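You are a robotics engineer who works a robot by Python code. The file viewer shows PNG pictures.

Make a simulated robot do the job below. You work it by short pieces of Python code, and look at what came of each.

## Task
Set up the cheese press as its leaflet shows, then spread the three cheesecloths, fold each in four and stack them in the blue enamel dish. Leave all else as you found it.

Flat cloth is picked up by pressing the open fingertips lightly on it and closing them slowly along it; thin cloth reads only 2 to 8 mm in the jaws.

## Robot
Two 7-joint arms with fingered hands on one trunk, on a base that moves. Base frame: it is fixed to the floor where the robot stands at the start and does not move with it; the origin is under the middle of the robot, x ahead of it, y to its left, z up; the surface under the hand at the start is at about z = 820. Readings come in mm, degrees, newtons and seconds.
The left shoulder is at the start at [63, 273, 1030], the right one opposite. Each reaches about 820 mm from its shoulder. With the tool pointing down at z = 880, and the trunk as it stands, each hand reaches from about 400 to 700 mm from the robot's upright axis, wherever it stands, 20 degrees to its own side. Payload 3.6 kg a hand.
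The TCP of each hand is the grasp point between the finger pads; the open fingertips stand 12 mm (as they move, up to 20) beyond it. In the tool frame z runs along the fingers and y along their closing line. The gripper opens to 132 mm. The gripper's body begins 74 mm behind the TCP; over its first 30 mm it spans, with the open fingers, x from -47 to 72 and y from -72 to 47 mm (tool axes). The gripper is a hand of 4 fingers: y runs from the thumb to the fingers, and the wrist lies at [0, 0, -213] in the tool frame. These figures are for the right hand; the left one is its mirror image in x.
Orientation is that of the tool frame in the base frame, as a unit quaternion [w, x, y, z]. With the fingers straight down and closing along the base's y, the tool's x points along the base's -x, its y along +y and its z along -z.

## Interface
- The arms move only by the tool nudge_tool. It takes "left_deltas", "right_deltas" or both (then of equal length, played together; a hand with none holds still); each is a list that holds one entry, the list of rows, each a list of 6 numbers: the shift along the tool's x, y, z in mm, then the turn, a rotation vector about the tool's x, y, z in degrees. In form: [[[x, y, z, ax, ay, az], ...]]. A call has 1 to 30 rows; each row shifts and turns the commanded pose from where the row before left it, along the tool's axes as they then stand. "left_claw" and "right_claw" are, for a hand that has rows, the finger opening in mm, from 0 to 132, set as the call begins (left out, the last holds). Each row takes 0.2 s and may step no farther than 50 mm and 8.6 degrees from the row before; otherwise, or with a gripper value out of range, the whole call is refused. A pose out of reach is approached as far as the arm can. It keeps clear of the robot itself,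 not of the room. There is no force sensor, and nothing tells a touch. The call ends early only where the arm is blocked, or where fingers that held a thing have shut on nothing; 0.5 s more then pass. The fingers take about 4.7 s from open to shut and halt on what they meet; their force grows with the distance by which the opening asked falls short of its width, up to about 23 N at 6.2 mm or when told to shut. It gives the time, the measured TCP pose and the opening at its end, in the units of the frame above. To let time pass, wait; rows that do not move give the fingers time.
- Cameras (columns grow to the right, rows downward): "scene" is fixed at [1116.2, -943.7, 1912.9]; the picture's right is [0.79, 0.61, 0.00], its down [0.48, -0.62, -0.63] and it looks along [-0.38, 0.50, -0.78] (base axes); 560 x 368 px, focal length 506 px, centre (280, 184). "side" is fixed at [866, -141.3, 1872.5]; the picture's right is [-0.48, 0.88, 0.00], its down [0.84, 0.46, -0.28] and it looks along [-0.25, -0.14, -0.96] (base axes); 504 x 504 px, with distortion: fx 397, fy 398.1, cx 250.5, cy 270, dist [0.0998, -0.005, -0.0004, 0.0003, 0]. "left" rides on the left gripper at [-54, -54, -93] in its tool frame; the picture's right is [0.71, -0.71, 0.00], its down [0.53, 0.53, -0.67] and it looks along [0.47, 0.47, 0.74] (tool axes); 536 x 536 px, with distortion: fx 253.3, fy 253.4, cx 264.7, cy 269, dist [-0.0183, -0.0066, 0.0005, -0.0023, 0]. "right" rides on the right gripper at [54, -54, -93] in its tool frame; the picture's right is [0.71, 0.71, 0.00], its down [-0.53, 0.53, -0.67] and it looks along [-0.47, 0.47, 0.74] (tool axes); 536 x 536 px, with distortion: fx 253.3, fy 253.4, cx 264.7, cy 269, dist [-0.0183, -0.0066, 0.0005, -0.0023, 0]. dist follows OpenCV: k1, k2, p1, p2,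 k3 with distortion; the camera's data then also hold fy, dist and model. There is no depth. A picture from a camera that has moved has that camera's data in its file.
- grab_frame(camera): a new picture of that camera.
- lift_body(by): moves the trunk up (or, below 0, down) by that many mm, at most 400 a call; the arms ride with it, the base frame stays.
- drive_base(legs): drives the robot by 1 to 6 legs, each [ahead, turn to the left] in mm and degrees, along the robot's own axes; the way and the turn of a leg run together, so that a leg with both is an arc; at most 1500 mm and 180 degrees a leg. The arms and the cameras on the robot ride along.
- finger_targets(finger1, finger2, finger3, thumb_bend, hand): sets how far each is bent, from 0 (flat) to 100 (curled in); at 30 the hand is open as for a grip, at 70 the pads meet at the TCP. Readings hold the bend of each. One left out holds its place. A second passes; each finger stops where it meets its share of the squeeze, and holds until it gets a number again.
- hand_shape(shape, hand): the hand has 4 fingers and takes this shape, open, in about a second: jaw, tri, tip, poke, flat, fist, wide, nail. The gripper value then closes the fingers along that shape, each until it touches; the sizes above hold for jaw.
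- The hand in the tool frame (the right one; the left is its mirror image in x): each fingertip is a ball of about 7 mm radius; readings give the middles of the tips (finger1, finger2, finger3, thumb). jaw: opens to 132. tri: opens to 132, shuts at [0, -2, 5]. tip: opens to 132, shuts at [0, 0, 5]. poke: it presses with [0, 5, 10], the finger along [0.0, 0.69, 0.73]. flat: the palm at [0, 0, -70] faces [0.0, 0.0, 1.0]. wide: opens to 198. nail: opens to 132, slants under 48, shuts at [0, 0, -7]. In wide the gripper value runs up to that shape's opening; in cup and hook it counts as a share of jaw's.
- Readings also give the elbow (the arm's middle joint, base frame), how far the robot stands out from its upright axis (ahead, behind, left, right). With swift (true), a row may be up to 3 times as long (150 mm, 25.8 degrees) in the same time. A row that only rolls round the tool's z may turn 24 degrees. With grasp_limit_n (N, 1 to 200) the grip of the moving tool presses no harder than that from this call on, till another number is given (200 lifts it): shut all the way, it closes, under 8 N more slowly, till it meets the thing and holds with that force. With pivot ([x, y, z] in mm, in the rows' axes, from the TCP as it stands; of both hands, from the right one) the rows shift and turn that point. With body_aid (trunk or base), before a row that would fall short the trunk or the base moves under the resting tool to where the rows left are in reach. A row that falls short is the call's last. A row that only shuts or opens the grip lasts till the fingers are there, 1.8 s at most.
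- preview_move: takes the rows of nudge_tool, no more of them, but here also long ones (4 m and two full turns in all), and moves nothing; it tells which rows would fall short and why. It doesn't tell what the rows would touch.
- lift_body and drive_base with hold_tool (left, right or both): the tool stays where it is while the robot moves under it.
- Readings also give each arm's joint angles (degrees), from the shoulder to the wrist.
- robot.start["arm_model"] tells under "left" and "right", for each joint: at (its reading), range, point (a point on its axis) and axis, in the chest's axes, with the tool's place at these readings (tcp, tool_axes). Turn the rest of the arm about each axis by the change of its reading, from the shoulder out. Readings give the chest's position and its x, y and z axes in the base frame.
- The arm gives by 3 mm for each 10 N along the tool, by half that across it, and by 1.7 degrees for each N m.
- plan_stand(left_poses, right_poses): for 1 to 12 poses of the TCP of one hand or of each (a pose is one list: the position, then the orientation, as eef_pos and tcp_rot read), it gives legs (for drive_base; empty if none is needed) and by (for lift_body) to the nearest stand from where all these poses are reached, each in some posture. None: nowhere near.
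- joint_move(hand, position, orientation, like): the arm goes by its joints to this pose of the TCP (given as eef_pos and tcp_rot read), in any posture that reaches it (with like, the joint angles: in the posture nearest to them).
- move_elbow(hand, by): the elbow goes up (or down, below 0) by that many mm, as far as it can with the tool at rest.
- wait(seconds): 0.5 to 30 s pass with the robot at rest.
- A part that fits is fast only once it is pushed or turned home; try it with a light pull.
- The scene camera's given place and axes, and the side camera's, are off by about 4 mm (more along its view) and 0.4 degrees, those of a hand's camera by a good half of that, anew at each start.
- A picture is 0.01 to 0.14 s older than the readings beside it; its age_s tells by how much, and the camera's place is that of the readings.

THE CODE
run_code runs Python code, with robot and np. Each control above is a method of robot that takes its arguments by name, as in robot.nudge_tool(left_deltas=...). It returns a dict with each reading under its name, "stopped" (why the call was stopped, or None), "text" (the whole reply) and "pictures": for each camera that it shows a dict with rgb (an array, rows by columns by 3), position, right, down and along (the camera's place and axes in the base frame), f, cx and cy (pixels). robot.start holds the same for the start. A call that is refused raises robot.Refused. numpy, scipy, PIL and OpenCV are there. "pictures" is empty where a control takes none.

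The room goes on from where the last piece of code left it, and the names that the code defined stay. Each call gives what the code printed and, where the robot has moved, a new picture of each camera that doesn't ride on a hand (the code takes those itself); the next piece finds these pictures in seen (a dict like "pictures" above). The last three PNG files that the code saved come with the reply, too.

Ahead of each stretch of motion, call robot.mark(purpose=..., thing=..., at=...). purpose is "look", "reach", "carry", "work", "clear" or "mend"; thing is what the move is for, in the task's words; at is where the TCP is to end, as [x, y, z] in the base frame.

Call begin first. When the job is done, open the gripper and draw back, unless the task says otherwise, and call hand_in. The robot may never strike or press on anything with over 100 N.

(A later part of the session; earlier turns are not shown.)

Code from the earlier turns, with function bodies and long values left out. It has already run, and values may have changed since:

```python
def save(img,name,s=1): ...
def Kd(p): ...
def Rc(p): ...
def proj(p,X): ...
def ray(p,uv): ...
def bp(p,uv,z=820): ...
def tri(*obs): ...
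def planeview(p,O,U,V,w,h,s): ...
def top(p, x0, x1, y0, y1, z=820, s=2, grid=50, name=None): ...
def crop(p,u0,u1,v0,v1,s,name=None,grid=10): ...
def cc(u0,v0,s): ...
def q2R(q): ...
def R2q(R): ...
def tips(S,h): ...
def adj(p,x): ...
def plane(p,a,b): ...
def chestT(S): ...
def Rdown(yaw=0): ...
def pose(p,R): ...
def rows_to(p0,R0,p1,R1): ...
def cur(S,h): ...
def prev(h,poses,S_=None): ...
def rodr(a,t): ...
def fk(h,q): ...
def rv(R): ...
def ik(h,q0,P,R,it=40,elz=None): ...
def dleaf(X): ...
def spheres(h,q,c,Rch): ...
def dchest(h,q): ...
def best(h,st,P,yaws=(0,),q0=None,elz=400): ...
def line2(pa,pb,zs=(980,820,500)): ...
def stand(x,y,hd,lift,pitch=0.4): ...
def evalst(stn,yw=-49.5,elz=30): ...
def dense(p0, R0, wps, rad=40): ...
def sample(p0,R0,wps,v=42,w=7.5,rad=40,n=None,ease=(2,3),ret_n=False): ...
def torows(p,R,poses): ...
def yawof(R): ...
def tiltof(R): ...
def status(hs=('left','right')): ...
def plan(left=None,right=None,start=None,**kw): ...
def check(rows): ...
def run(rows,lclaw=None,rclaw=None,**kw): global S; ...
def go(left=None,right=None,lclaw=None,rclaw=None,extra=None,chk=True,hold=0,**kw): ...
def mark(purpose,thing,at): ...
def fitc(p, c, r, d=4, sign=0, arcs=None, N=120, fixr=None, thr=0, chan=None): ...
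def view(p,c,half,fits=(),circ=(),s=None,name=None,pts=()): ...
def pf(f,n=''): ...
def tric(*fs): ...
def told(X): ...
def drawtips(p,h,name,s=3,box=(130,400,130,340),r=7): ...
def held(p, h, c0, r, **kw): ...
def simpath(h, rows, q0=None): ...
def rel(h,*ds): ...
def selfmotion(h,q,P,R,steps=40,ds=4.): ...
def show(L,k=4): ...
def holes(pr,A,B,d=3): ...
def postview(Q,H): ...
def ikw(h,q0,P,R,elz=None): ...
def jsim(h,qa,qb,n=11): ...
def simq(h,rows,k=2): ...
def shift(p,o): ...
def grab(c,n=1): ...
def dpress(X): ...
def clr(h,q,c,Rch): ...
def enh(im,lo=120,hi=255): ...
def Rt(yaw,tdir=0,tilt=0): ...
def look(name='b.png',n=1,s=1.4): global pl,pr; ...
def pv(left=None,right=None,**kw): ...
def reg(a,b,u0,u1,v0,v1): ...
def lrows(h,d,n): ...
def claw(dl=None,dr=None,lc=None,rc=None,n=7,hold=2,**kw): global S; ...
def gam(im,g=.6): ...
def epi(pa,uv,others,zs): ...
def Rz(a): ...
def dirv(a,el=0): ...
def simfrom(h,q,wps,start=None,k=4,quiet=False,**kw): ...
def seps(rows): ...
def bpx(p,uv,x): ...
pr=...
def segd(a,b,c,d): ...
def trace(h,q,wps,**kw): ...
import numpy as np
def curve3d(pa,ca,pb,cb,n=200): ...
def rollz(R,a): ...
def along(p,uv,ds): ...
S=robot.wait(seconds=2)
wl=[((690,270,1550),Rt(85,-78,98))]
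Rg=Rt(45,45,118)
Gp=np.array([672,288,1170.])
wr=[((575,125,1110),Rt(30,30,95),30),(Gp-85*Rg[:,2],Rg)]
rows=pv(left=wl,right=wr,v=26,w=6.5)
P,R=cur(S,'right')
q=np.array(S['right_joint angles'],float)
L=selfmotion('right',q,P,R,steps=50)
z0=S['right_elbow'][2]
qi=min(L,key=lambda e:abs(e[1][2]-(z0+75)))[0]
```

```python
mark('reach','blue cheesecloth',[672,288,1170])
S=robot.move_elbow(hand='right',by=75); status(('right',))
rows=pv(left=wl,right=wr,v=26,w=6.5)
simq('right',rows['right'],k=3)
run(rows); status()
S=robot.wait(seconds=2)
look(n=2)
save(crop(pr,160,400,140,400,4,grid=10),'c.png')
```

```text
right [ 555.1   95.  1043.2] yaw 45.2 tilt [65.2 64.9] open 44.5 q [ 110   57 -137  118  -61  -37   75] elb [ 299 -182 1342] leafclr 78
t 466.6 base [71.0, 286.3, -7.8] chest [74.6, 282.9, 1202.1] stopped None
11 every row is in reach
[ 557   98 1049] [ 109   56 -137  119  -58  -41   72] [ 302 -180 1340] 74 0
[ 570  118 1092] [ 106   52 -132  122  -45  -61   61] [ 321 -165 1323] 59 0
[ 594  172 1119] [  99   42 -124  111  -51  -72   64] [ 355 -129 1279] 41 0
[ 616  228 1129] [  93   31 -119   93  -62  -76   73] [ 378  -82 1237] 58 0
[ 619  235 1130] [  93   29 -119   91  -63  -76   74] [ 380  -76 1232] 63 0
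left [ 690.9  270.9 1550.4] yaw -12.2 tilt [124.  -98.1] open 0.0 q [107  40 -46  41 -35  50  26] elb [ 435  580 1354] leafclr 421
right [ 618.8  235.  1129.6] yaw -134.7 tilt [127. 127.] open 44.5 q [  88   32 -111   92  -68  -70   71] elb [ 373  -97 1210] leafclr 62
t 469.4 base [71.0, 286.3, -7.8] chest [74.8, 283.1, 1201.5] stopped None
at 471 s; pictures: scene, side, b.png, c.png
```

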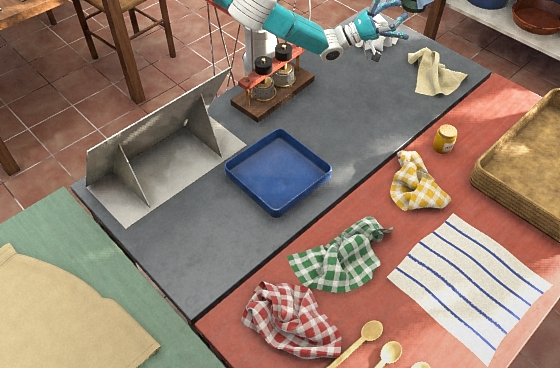

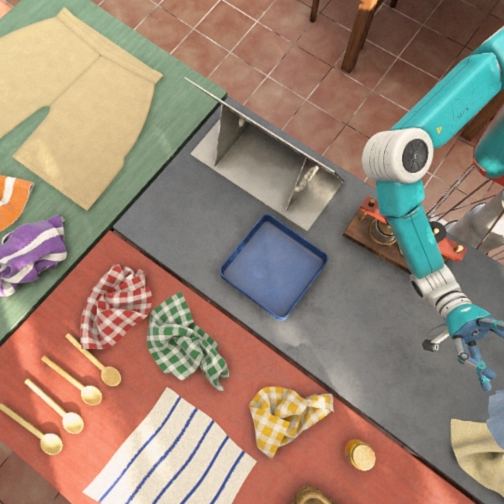

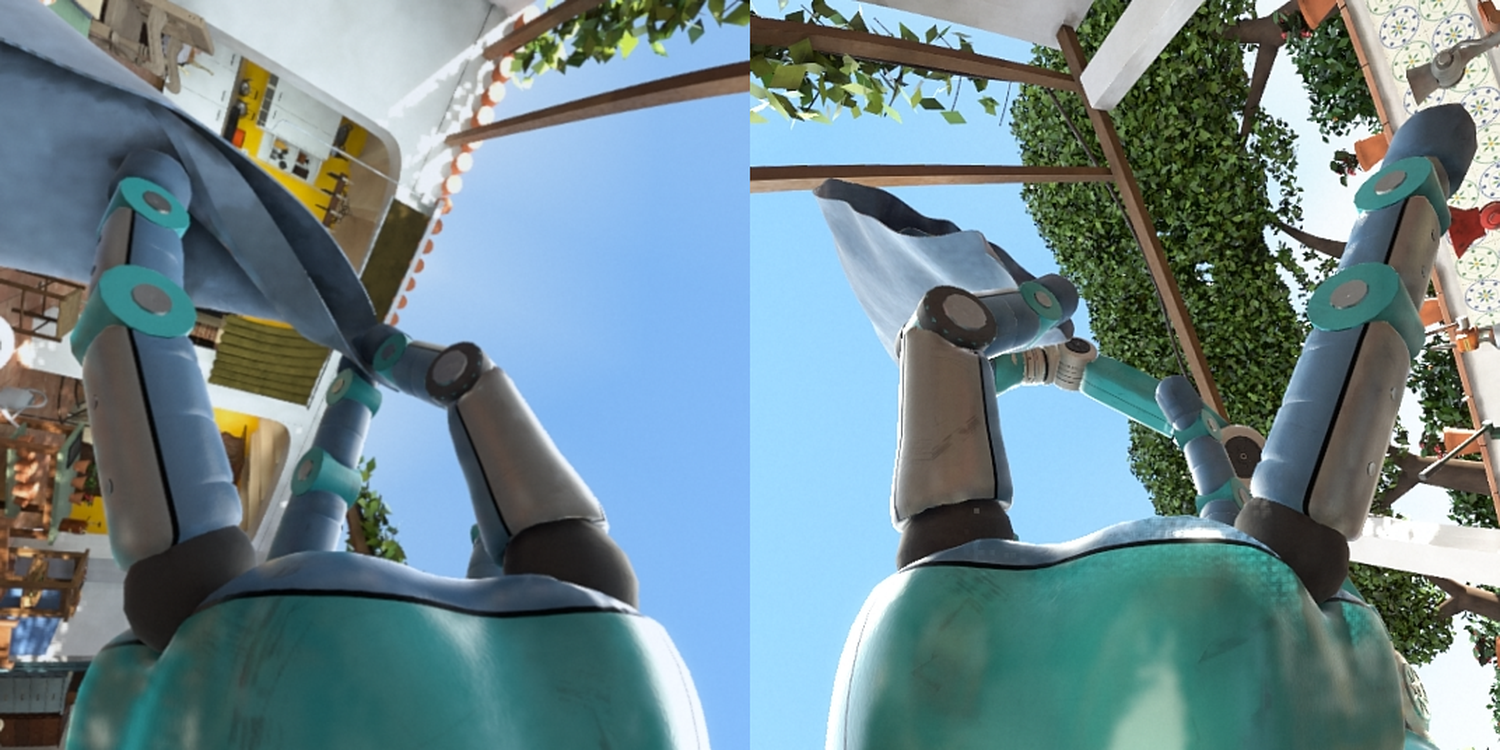

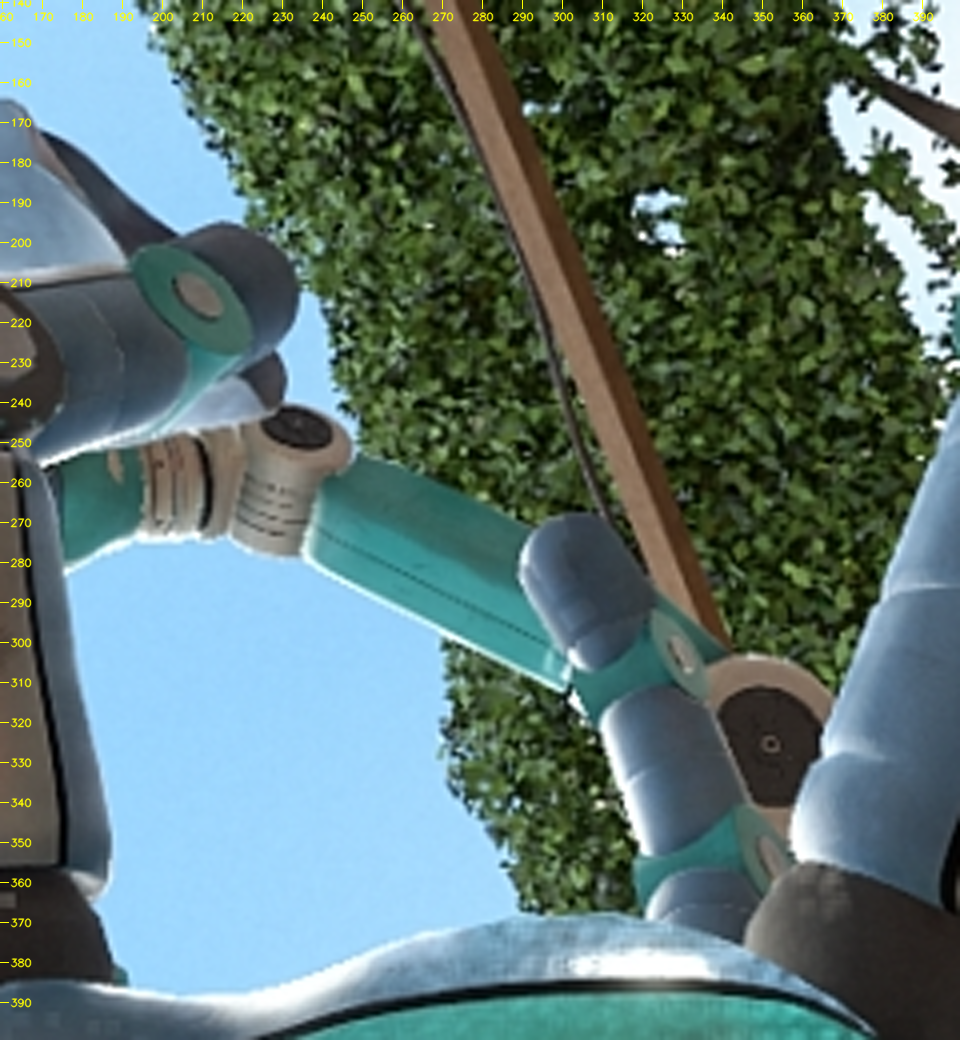

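```python
ps=grab('scene',3); pd=grab('side',3); look(n=3)
save(crop(pr,30,250,110,280,5,grid=10),'c.png')
save(crop(pd,454,504,370,470,10,grid=5),'a.png')
Pl,Rl=cur(S,'left')
for X in [(690,271,1152),(672,288,1152),(710,271,1152),(690,250,1152)]:
    print(X,np.round(proj(pr,np.array(X,float))),np.round(proj(pd,np.array(X,float))),np.round(proj(ps,np.array(X,float))))
for uv in [(47,133),(163,165),(230,236),(125,168)]:
    print(uv,[np.round(bp(pr,uv,z)) for z in (1160,1220,1250,1280)])
```

```text
(690, 271, 1152) [254. 145.] [522. 415.] [430.   6.]
(672, 288, 1152) [280. 172.] [536. 411.] [427.   1.]
(710, 271, 1152) [245. 115.] [518. 427.] [437.   8.]
(690, 250, 1152) [227. 142.] [508. 408.] [426.   9.]
(47, 133) [array([ 691.,  167., 1160.]), array([ 727.,  173., 1220.]), array([ 745.,  176., 1250.]), array([ 763.,  179., 1280.])]
(163, 165) [array([ 678.,  211., 1160.]), array([ 708.,  239., 1220.]), array([ 723.,  253., 1250.]), array([ 738.,  266., 1280.])]
(230, 236) [array([ 636.,  239., 1160.]), array([ 646.,  280., 1220.]), array([ 651.,  301., 1250.]), array([ 655.,  321., 1280.])]
(125, 168) [array([ 676.,  193., 1160.]), array([ 705.,  211., 1220.]), array([ 720.,  221., 1250.]), array([ 734.,  230., 1280.])]
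at 471 s; pictures: b.png, c.png, a.png
```

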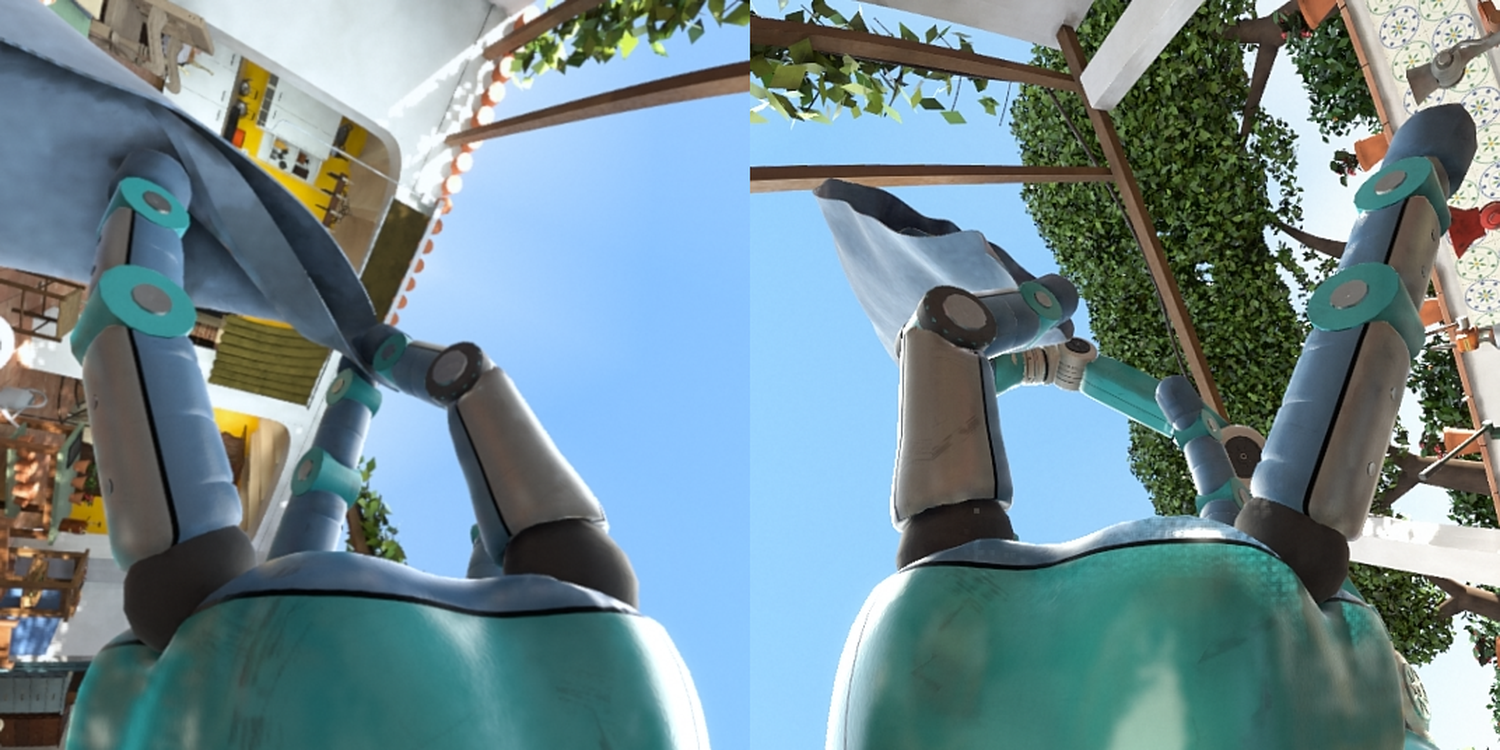

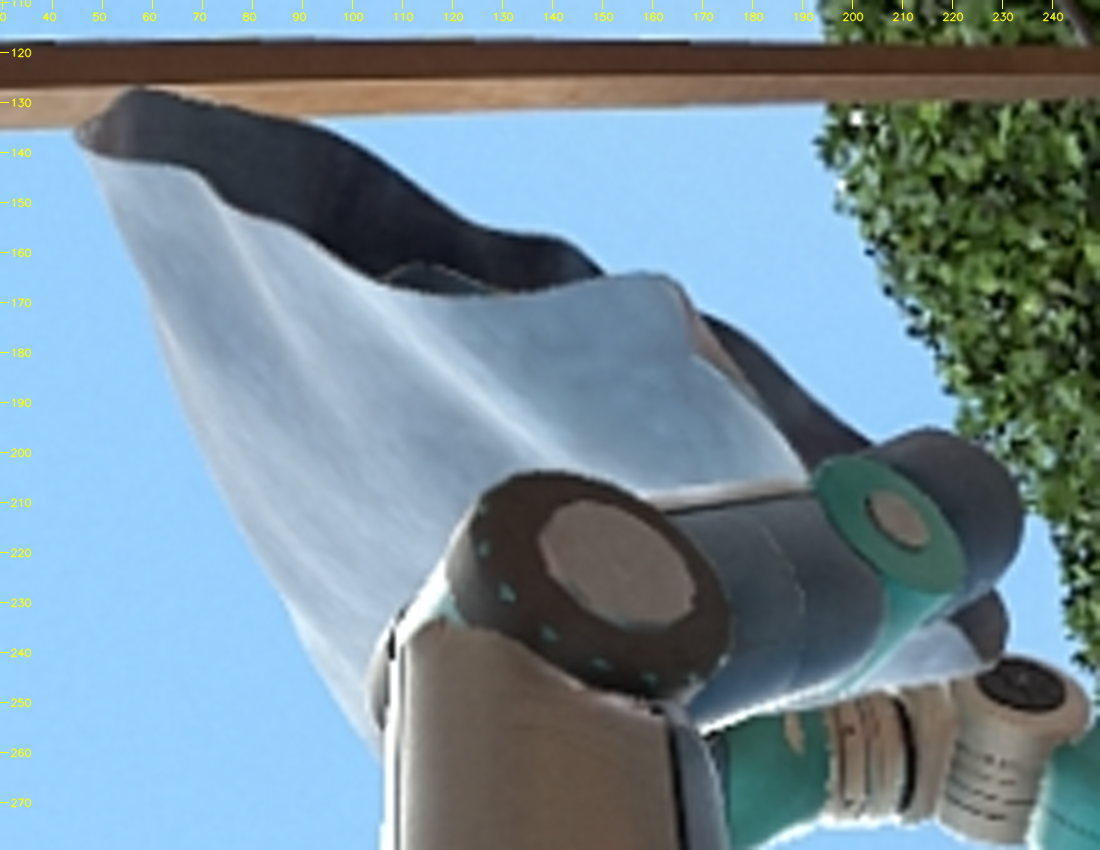

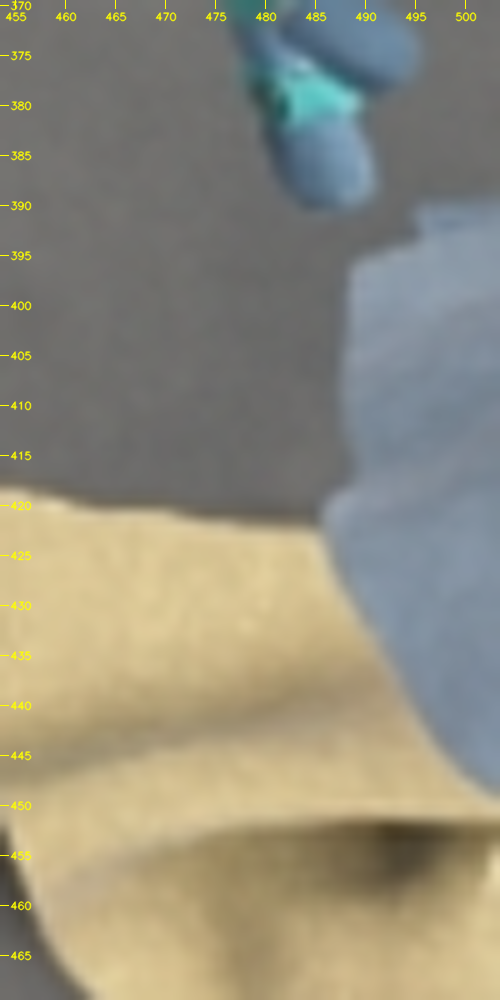

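```python
T,res=tri((pd,(489,395.5)),(pr,(162,165))); print(T,res,np.linalg.norm(T-Pl))
print(tri((pd,(486,421)),(pr,(50,136))))
o=curve3d(pr,[(150,165),(135,168),(118,168),(100,163)],pd,[(489,395.5),(488,405),(489,415),(486,421)],n=40)
pr1=pr
q=np.array(S['right_joint angles'],float)
for pitch in (50,58):
    Rg=Rt(132,42,90+pitch)
    Gp=T+np.array([0,0,20])
    print(pitch)
    r=simfrom('right',q,[(Gp-70*Rg[:,2],Rg),(Gp-5*Rg[:,2],Rg)],k=2,v=22,w=7)
```

```text
[ 685.23628963  213.01535132 1165.53089103] [array([ 1.7, -1.6]), array([-2.7, -7.4])] 388.87871347852257
(array([ 745.10994205,  176.66918939, 1251.97262435]), [array([ 0.6, -0.3]), array([-1.1, -1.3])])
(150, 165) [ 688.  209. 1172.] 8.3
(135, 168) [ 690.  204. 1182.] 7.7
(118, 168) [ 694.  199. 1193.] 4.7
(100, 163) [ 701.  193. 1204.] 0.5
50
[ 619  234 1130] [  87   32 -111   91  -68  -70   69] [ 374  -96 1208] 63 0
[ 624  227 1130] [  87   31 -112   89  -67  -74   58] [ 375  -91 1204] 61 0
[ 628  220 1131] [  86   29 -112   87  -66  -77   46] [ 376  -85 1198] 62 0
[ 633  212 1131] [  86   28 -113   84  -66  -81   35] [ 378  -78 1191] 67 0
[ 638  205 1131] [  85   26 -114   80  -67  -85   24] [ 379  -70 1184] 70 0
[ 642  199 1133] [  84   24 -115   75  -68  -88   14] [ 380  -60 1177] 73 0
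[ 647  195 1135] [  84   22 -116   69  -68  -91    5] [ 381  -50 1170] 75 0
[ 653  192 1139] [  84   19 -117   63  -69  -93   -4] [ 382  -39 1164] 80 0
[ 674  203 1168] [  86   18 -116   59  -68  -89   -1] [ 385  -27 1176] 103 0
[ 683  211 1182] [  87   17 -115   57  -67  -87    0] [ 387  -20 1181] 113 0
58
[ 620  234 1130] [  87   32 -111   91  -68  -70   69] [ 374  -95 1207] 62 0
[ 624  228 1130] [  86   30 -111   89  -67  -75   58] [ 376  -88 1199] 60 0
[ 630  221 1129] [  85   28 -111   85  -66  -79   46] [ 377  -78 1188] 62 0
[ 636  215 1128] [  84   25 -112   80  -67  -84   35] [ 379  -66 1176] 64 0
[ 641  208 1128] [  82   22 -112   73  -68  -88   26] [ 380  -53 1164] 64 0
[ 646  203 1129] [  81   19 -113   66  -69  -92   17] [ 380  -38 1152] 65 0
[ 651  199 1131] [  80   15 -114   57  -70  -95    9] [ 378  -22 1139] 64 0
[ 657  197 1134] [  78   11 -115   46  -71  -97    3] [ 376   -2 1126] 62 0
[ 676  205 1166] [  81   10 -114   43  -70  -93    5] [ 379    8 1140] 84 0
[ 683  211 1181] [  83    9 -113   41  -69  -91    6] [ 381   14 1146] 93 0
at 471 s; pictures: none, as the robot has not moved
```

```python
print(tri((pd,(495,390.5)),(pr,(163,165))))
Rg=Rt(132,42,142)
Gp=np.array([683,214,1182.])
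go(right=[(Gp-80*Rg[:,2],Rg)],v=22,w=7.5)
look(n=3)
save(crop(pr,140,400,60,340,3.8,grid=10),'c.png')
```

```text
(array([ 679.77870764,  215.07636301, 1167.87434707]), [array([-1.,  1.]), array([1.5, 4.4])])
right [ 646.2  181.7 1118.1] yaw 131.9 tilt [150.1 152.6] open 44.5 q [  80   18 -118   59  -71  -96   -2] elb [ 378  -37 1146] leafclr 63
t 474.9 base [71.0, 286.3, -7.8] chest [74.8, 282.9, 1203.0] stopped None
at 475 s; pictures: scene, side, b.png, c.png
```

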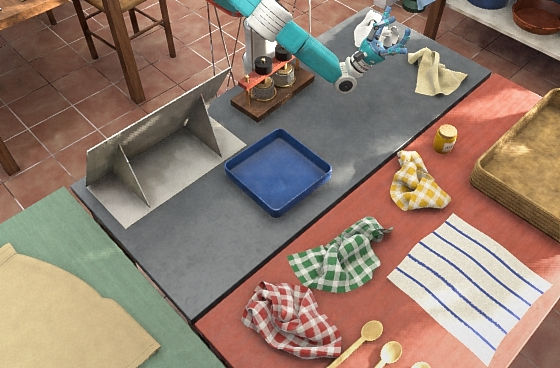

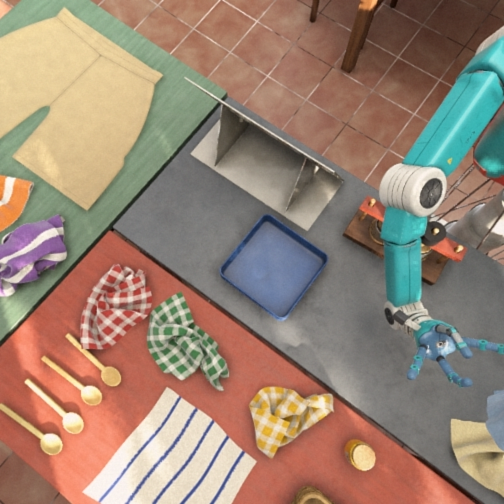

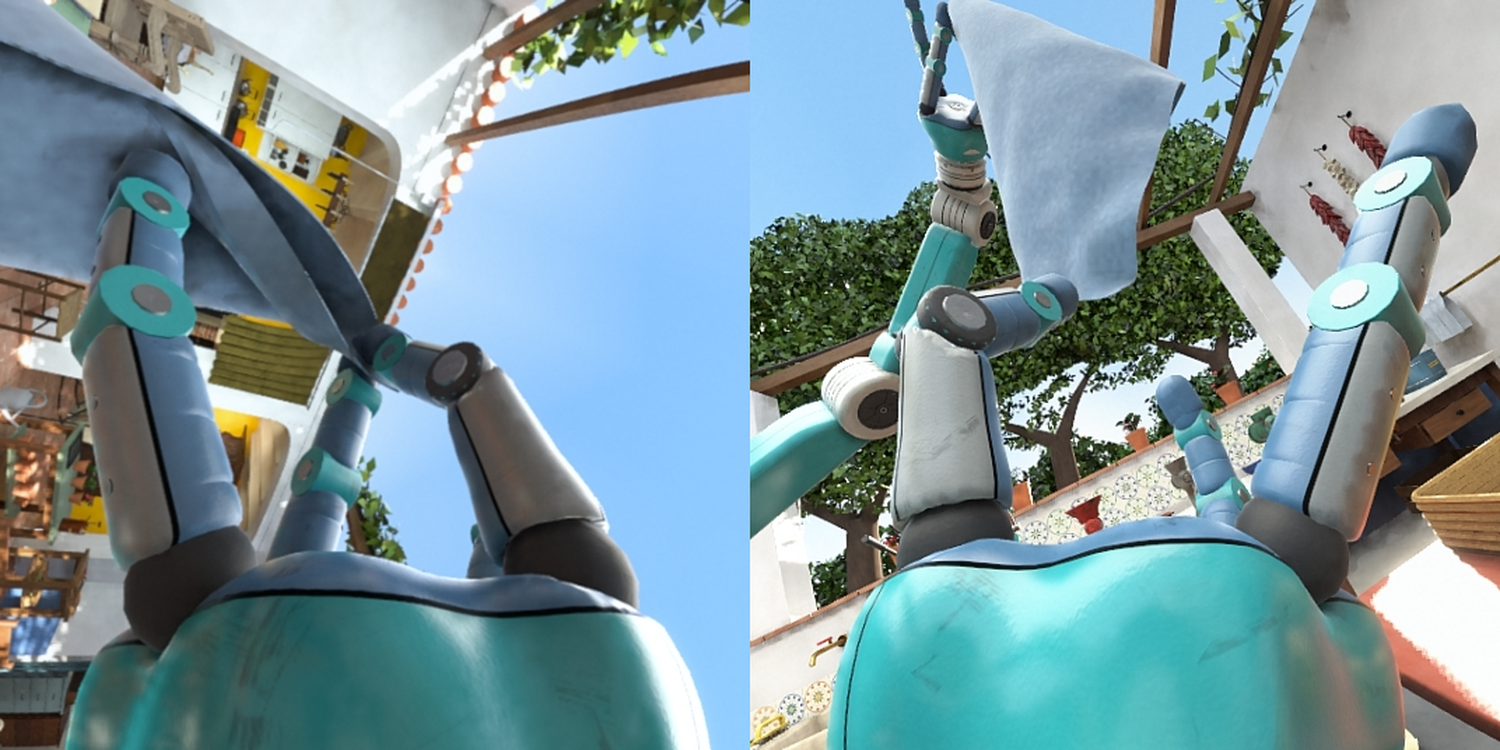

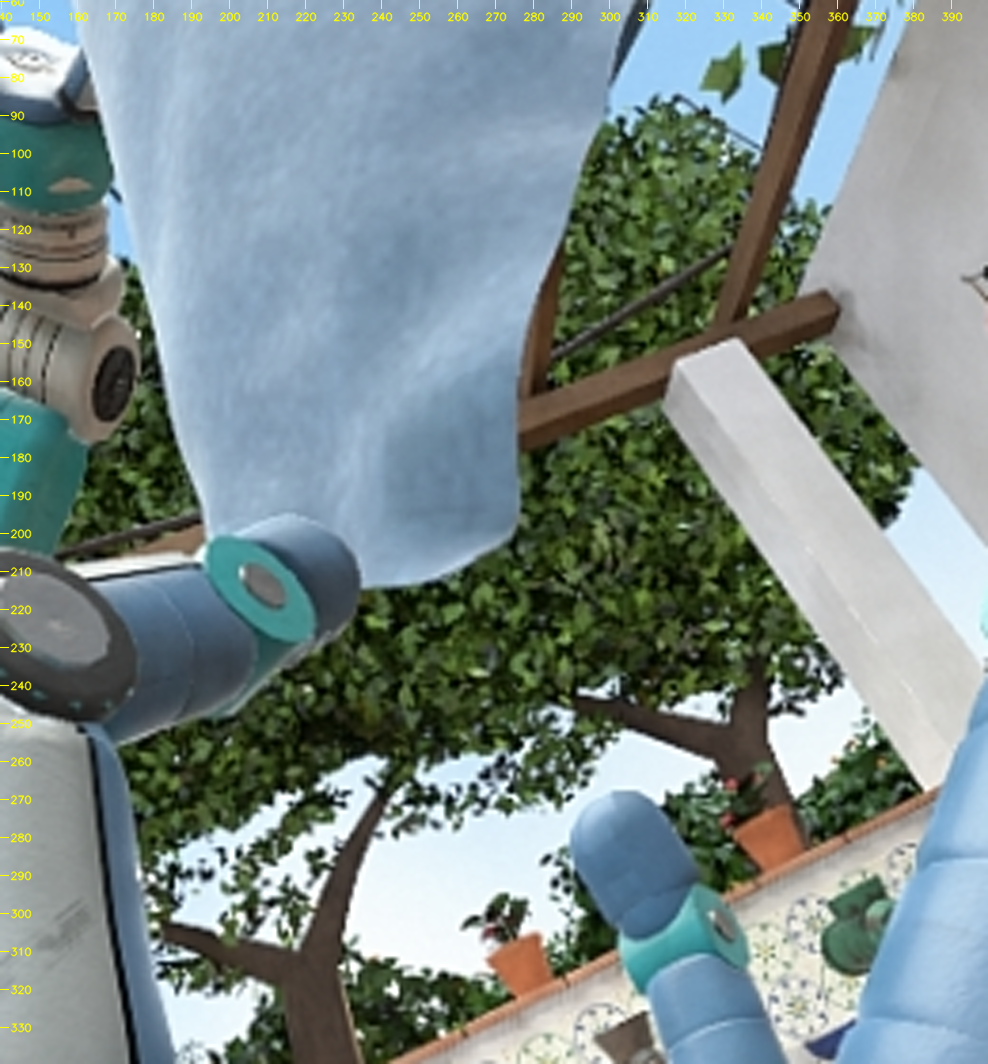

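```python
pr2=pr
pd=grab('side',4)
save(crop(pr,220,310,140,230,10,grid=5),'c.png'); save(crop(pd,464,504,370,430,14,grid=5),'a.png')
T,res=tri((pr1,(162,165)),(pr2,(275,200))); print(T,res)
o=curve3d(pr2,[(276,180),(277,155),(283,133),(292,105)],pr1,[(162,165),(150,165),(135,168),(118,168),(100,163),(85,153),(70,144),(50,140)],n=80)
o=curve3d(pr2,[(262,208),(250,212),(236,214)],pr1,[(162,165),(168,172),(178,186),(191,203)],n=50)
Pr,Rr=cur(S,'right'); print(np.round(Rr.T@(T-Pr)))
```

```text
[ 684.05265789  214.71292612 1168.93941888] [array([-0.9, -2.2]), array([-1.6,  0.3])]
(276, 180) [ 680.  191. 1167.] 0.0
(277, 155) [ 691.  192. 1187.] 0.2
(283, 133) [ 703.  189. 1201.] 0.5
(292, 105) [ 720.  185. 1222.] 0.2
(262, 208) [ 675.  218. 1168.] 0.2
(250, 212) [ 667.  223. 1171.] 0.0
(236, 214) [ 661.  229. 1176.] 5.4
[ 1.  9. 71.]
at 475 s; pictures: c.png, a.png
```

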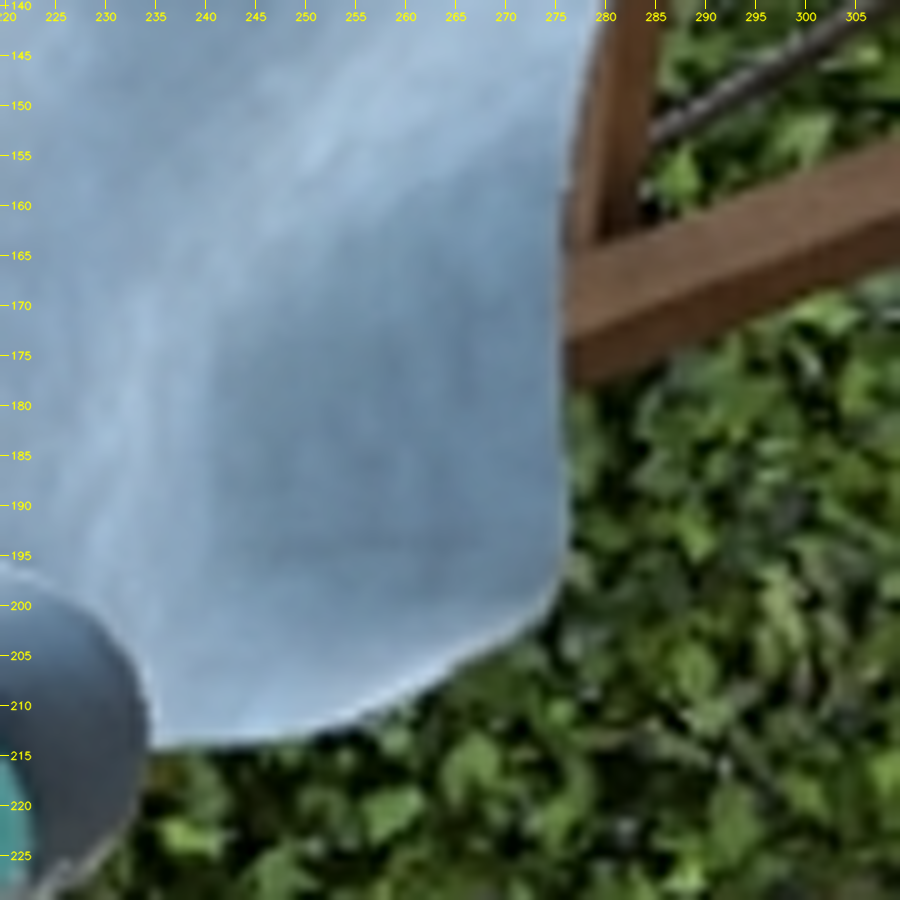

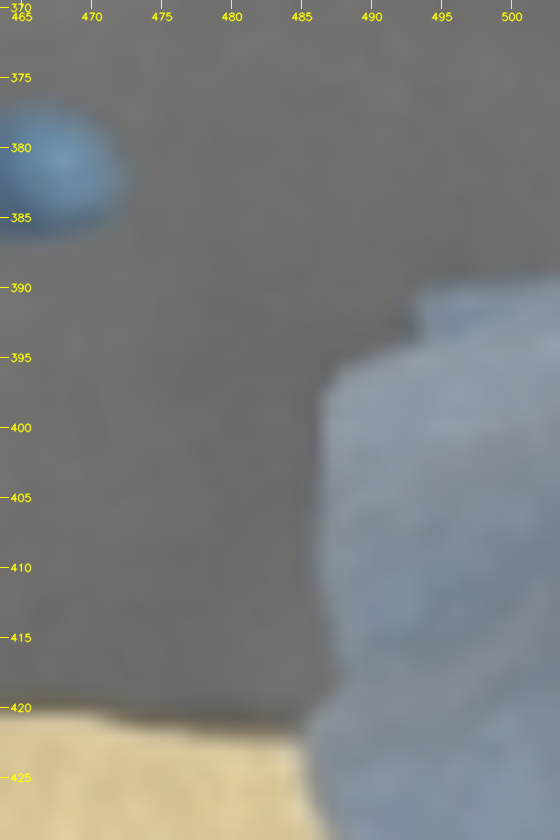

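```python
go(right=[((676.5,211,1180),Rt(135,43,146))],rclaw=52,v=18,w=5)
look(n=3)
save(crop(pr,170,380,130,340,4.8,grid=10),'c.png')
Pr,Rr=cur(S,'right'); print(np.round(proj(pr,T)),np.round(proj(pr,Pr+5*Rr[:,2])))
```

```text
right [ 676.8  210.1 1180.2] yaw 131.5 tilt [153.3 154.7] open 50.7 q [  84   14 -114   50  -69  -91    1] elb [ 384   -6 1163] leafclr 103
t 477.0 base [71.0, 286.3, -7.8] chest [74.8, 283.0, 1203.0] stopped None
[285. 276.] [265. 250.]
at 477 s; pictures: scene, side, b.png, c.png
```

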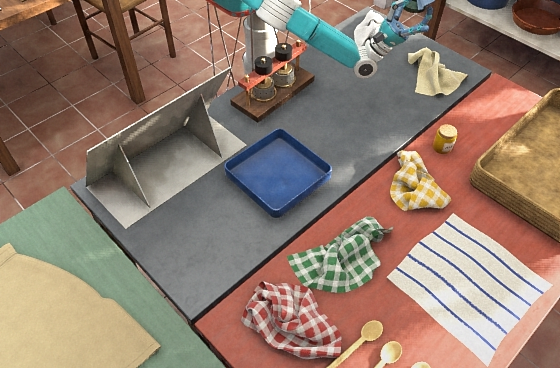

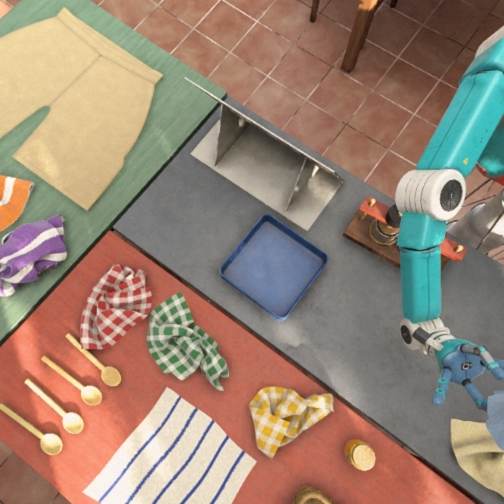

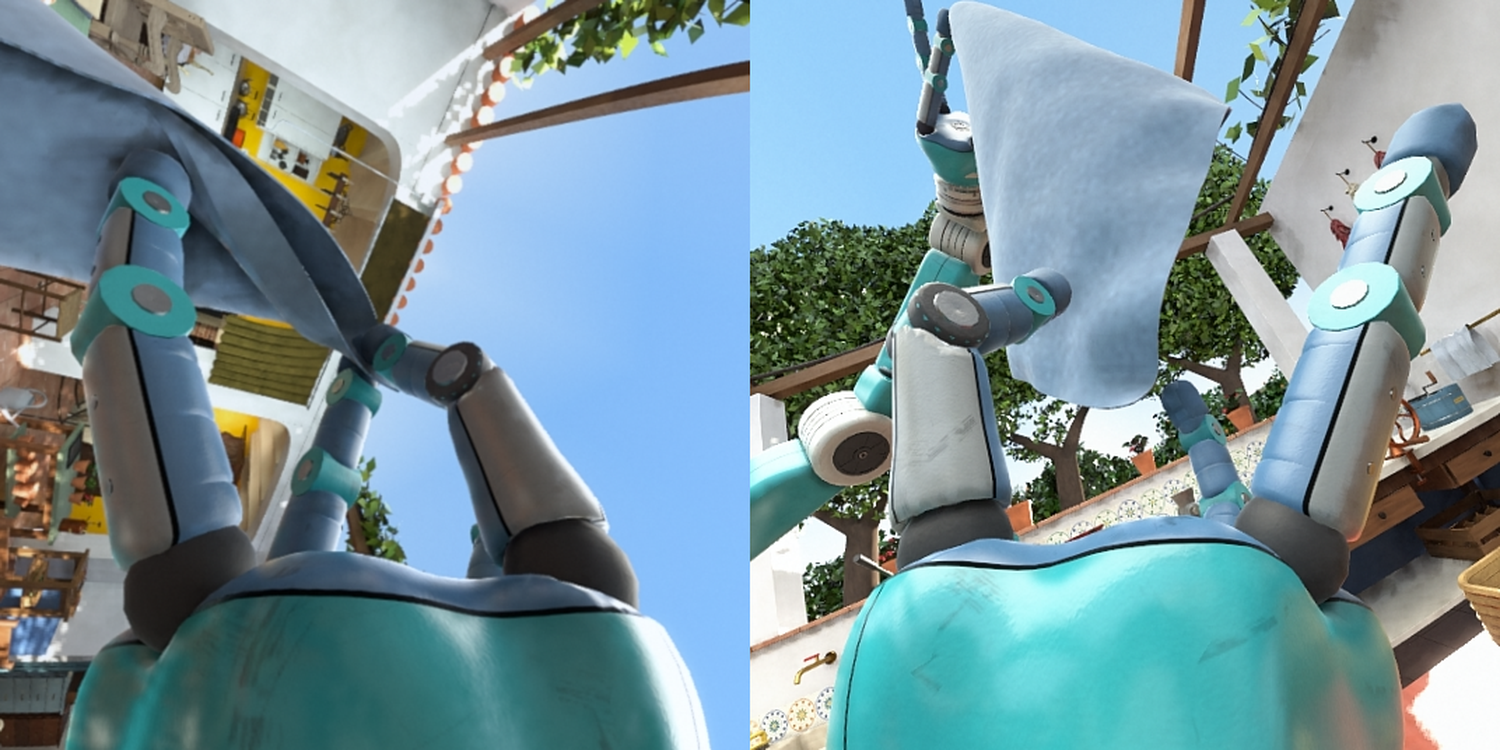

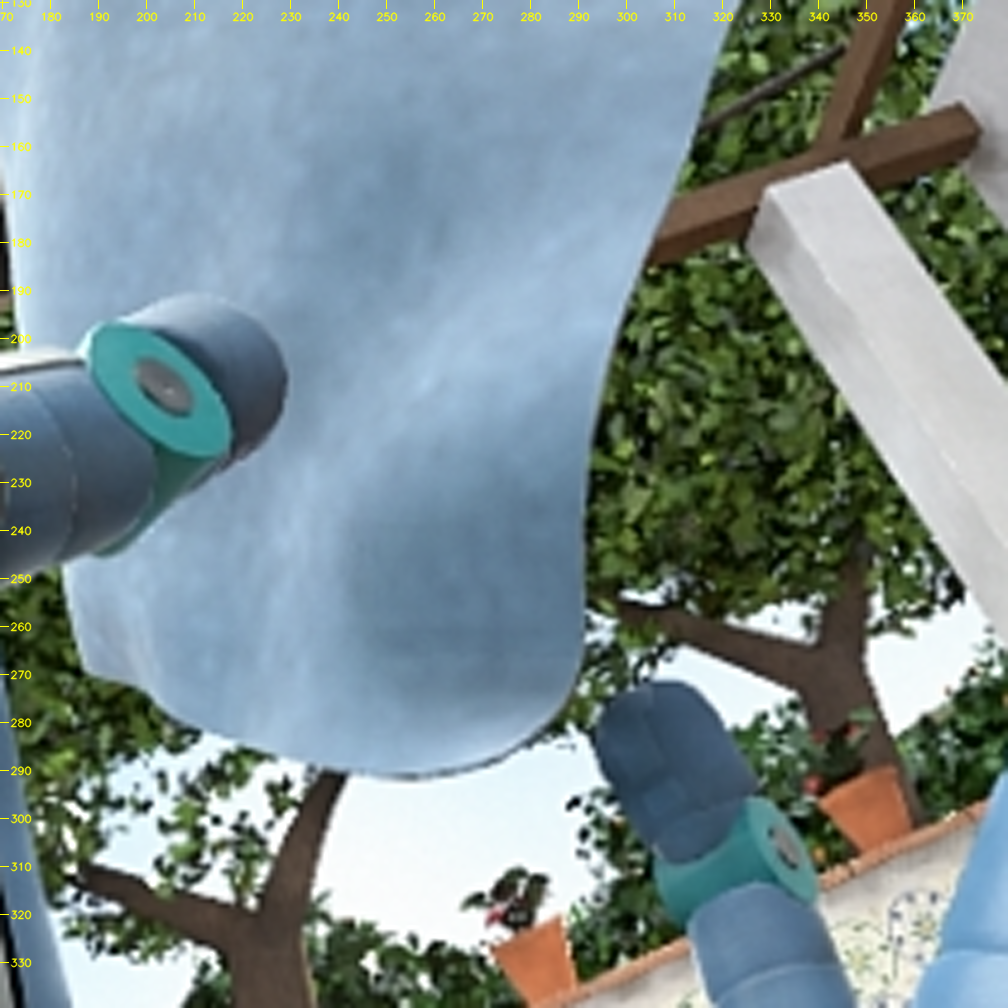

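```python
Pr,Rr=cur(S,'right')
mark('mend','blue cheesecloth',list(np.round(Pr)))
go(right=[(Pr+5*Rr[:,2],None)],v=10)
claw(None,[0,0,0],None,0,n=1,hold=0,grasp_limit_n=18)
if S['right_opening']>6: claw(None,[0,0,0],None,0,n=1,hold=0)
look(n=1)
save(crop(pr,170,380,130,340,4.8,grid=10),'c.png')
```

```text
right [ 677.8  212.  1183.6] yaw 131.3 tilt [153.3 154.9] open 50.7 q [  85   14 -113   50  -69  -90    1] elb [ 384   -5 1165] leafclr 105
t 477.7 base [71.0, 286.3, -7.8] chest [74.9, 283.0, 1203.1] stopped None
right [ 677.8  211.9 1183.5] yaw 131.5 tilt [153.3 154.7] open 0.0 q [  85   14 -113   50  -69  -90    1] elb [ 384   -5 1165] leafclr 105
t 480.6 base [71.0, 286.3, -7.8] chest [74.9, 283.0, 1203.0] stopped None
at 481 s; pictures: scene, side, b.png, c.png
```

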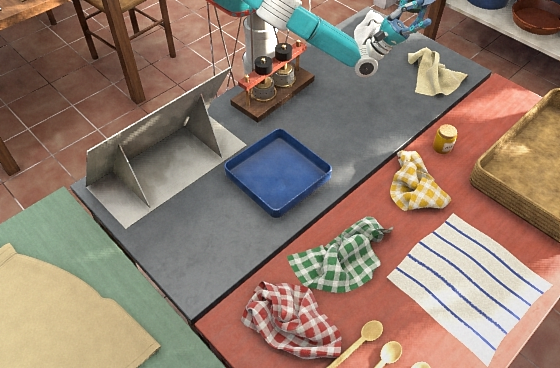

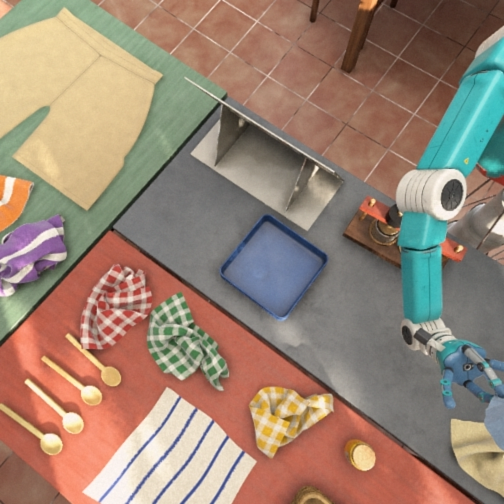

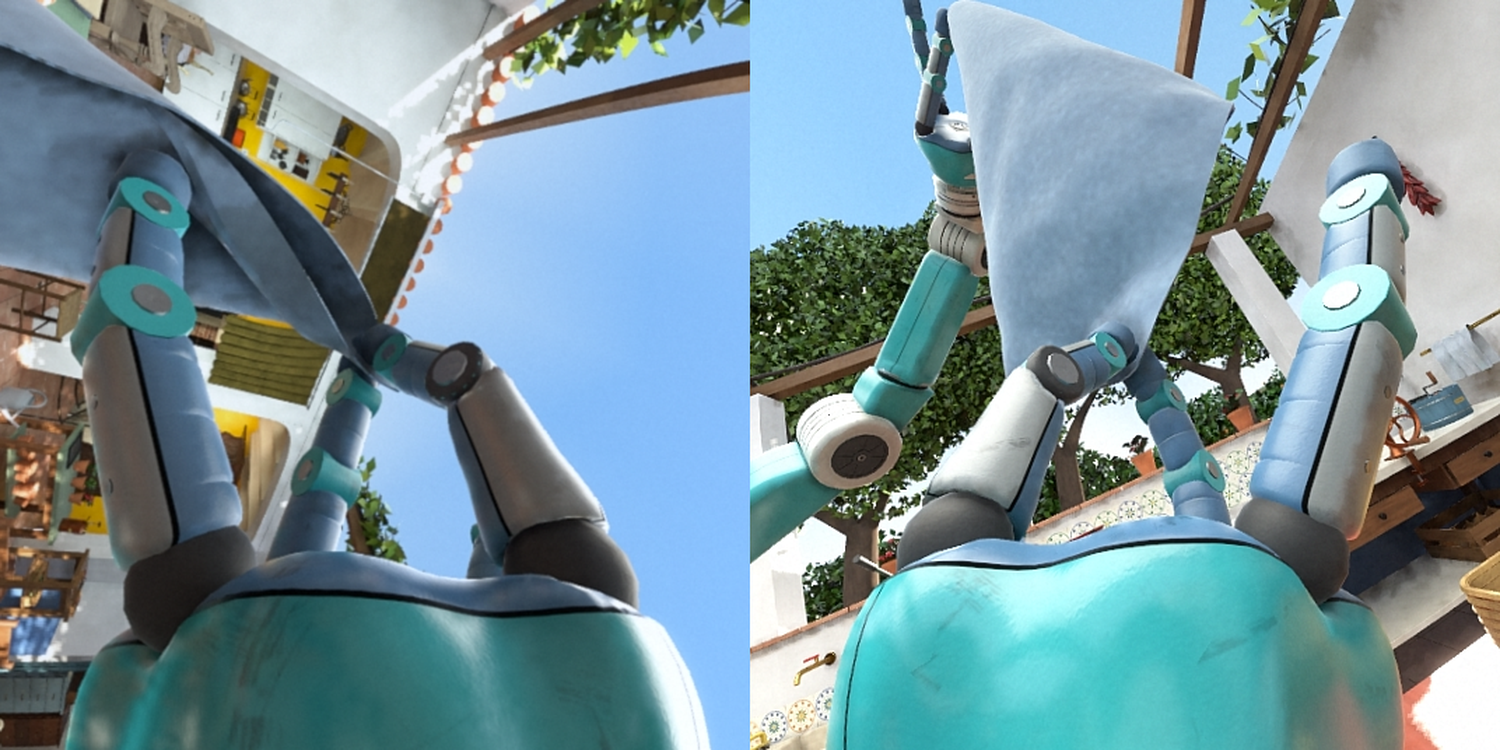

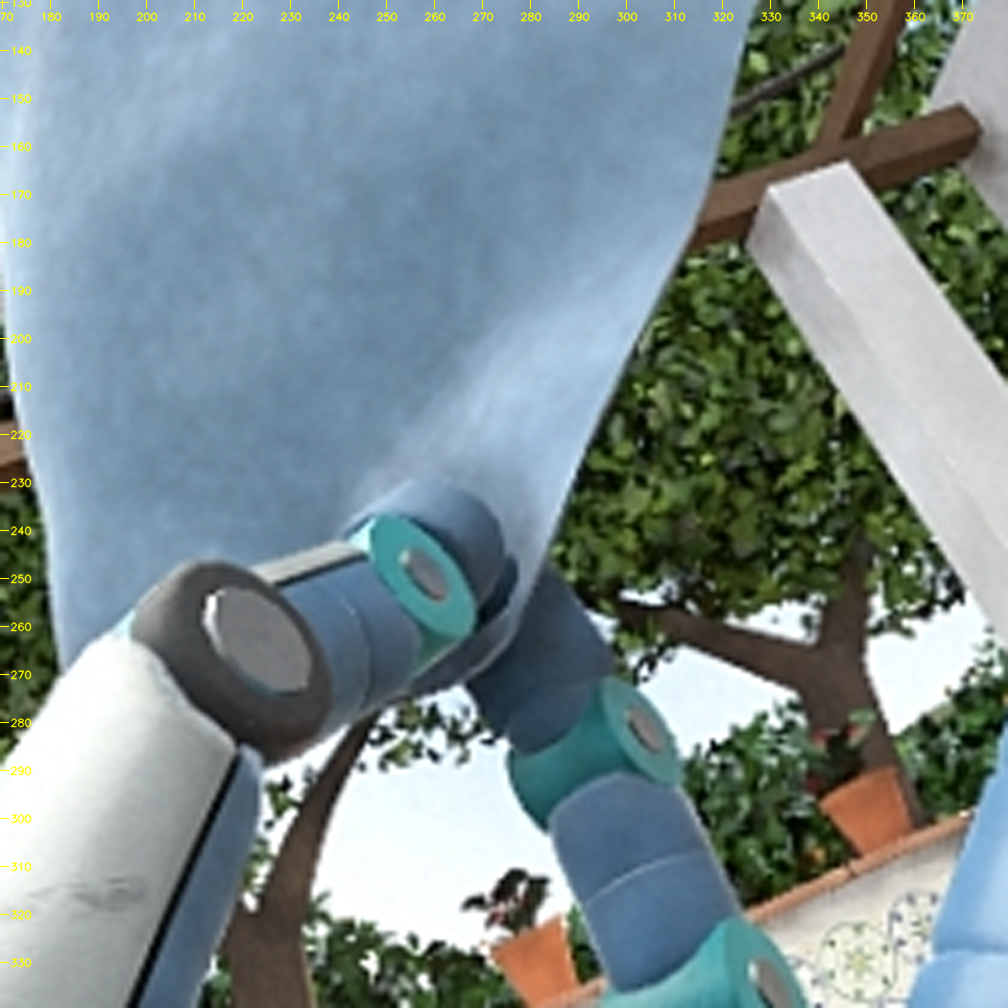

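```python
wl=[((705,410,1440),Rt(88,-80,88),70),((690,440,1190),Rt(92,-82,74),70),((625,315,1030),Rt(95,-85,66))]
wr=[((700,150,1235),Rt(95,5,115),40),((665,115,1285),Rt(88,-28,68),40),((610,125,1295),Rt(85,-38,36))]
rows=pv(left=wl,right=wr,v=40,w=7.5)
print(np.round(seps(rows)))
simq('left',rows['left'],k=2); simq('right',rows['right'],k=2)
```

```text
22 every row is in reach
[359. 344. 329. 320. 315. 310. 305. 298. 291. 288. 290. 296. 304. 309.
 312. 311. 310. 311. 313. 317. 321. 323.]
[ 692  280 1543] [105  42 -47  43 -35  51  26] [ 437  590 1348] 421 0
[ 696  324 1508] [100  48 -46  49 -33  54  27] [ 436  629 1330] 421 0
[ 701  373 1468] [ 95  53 -46  51 -32  60  26] [ 431  662 1311] 420 0
[ 703  407 1415] [ 88  58 -45  56 -31  63  24] [ 424  692 1287] 419 0
[ 700  420 1353] [ 81  61 -46  62 -31  62  23] [ 415  716 1261] 419 0
[ 696  428 1290] [ 75  63 -47  68 -31  61  21] [ 407  733 1237] 419 0
[ 691  433 1227] [ 69  64 -48  71 -32  60  18] [ 400  743 1215] 418 0
[ 679  418 1167] [ 65  63 -50  77 -34  55  18] [ 395  748 1195] 418 0
[ 660  383 1117] [ 62  61 -54  83 -37  48  19] [ 397  743 1178] 395 0
[ 641  346 1070] [ 61  58 -59  87 -41  42  22] [ 403  732 1163] 342 0
[ 628  320 1037] [ 61  55 -63  88 -44  37  24] [ 408  719 1153] 306 0
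[ 625  315 1030] [ 61  55 -63  88 -45  37  25] [ 410  717 1150] 299 0
[ 679  208 1187] [  86   16 -113   54  -68  -89   -3] [ 386  -15 1173] 109 0
[ 685  192 1200] [  90   24 -111   71  -59  -84  -17] [ 385  -50 1209] 109 0
[ 691  173 1216] [  94   30 -108   84  -45  -80  -33] [ 380  -75 1242] 118 0
[ 693  157 1231] [  98   34 -105   93  -28  -79  -48] [ 374  -85 1273] 138 0
[ 691  145 1244] [ 103   37 -102   99   -9  -79  -61] [ 364  -90 1308] 167 0
[ 685  136 1256] [ 109   38 -100  101   11  -78  -73] [ 354  -85 1342] 202 0
[ 677  128 1267] [115  37 -97  99  31 -80 -86] [ 345  -71 1371] 234 0
[ 668  123 1276] [119  35 -95  92  48 -84 -99] [ 340  -48 1390] 261 0
[ 653  119 1285] [ 122   33  -92   83   64  -89 -110] [ 336  -34 1401] 277 0
[ 630  121 1291] [ 123   32  -87   75   77  -94 -119] [ 333  -28 1407] 282 0
[ 613  124 1294] [ 123   31  -84   69   86  -98 -124] [ 333  -20 1407] 283 0
[ 610  125 1295] [ 123   30  -83   67   87  -99 -125] [ 334  -19 1407] 283 0
at 481 s; pictures: scene, side
```

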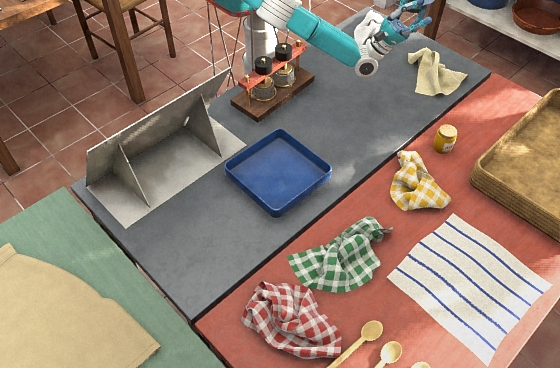

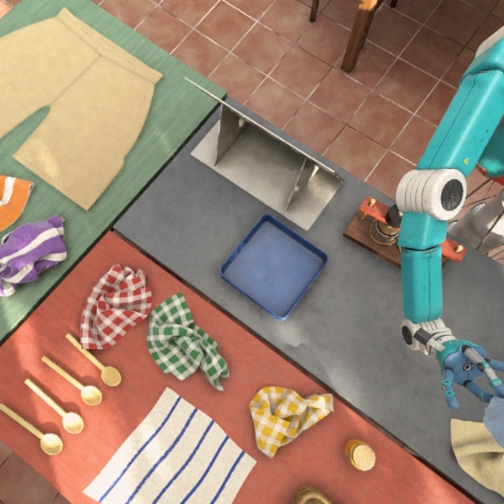

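```python
mark('mend','blue cheesecloth',[610,125,1295])
run(rows); status()
ps=grab('scene',1); pd=grab('side',1); look(n=1)
save(crop(ps,340,450,0,110,9,grid=5),'a.png')
```

```text
left [ 624.5  313.2 1029.9] yaw 95.9 tilt [ 11.3 -66. ] open 0.0 q [ 62  55 -64  89 -44  36  25] elb [ 410  717 1154] leafclr 297
right [ 609.5  124.5 1294.6] yaw 79.7 tilt [ 29.6 -23.8] open 0.0 q [ 124   31  -84   67   88  -99 -125] elb [ 331  -19 1410] leafclr 284
t 486.0 base [71.0, 286.3, -7.8] chest [74.5, 283.1, 1202.3] stopped None
at 486 s; pictures: scene, side, b.png, a.png
```

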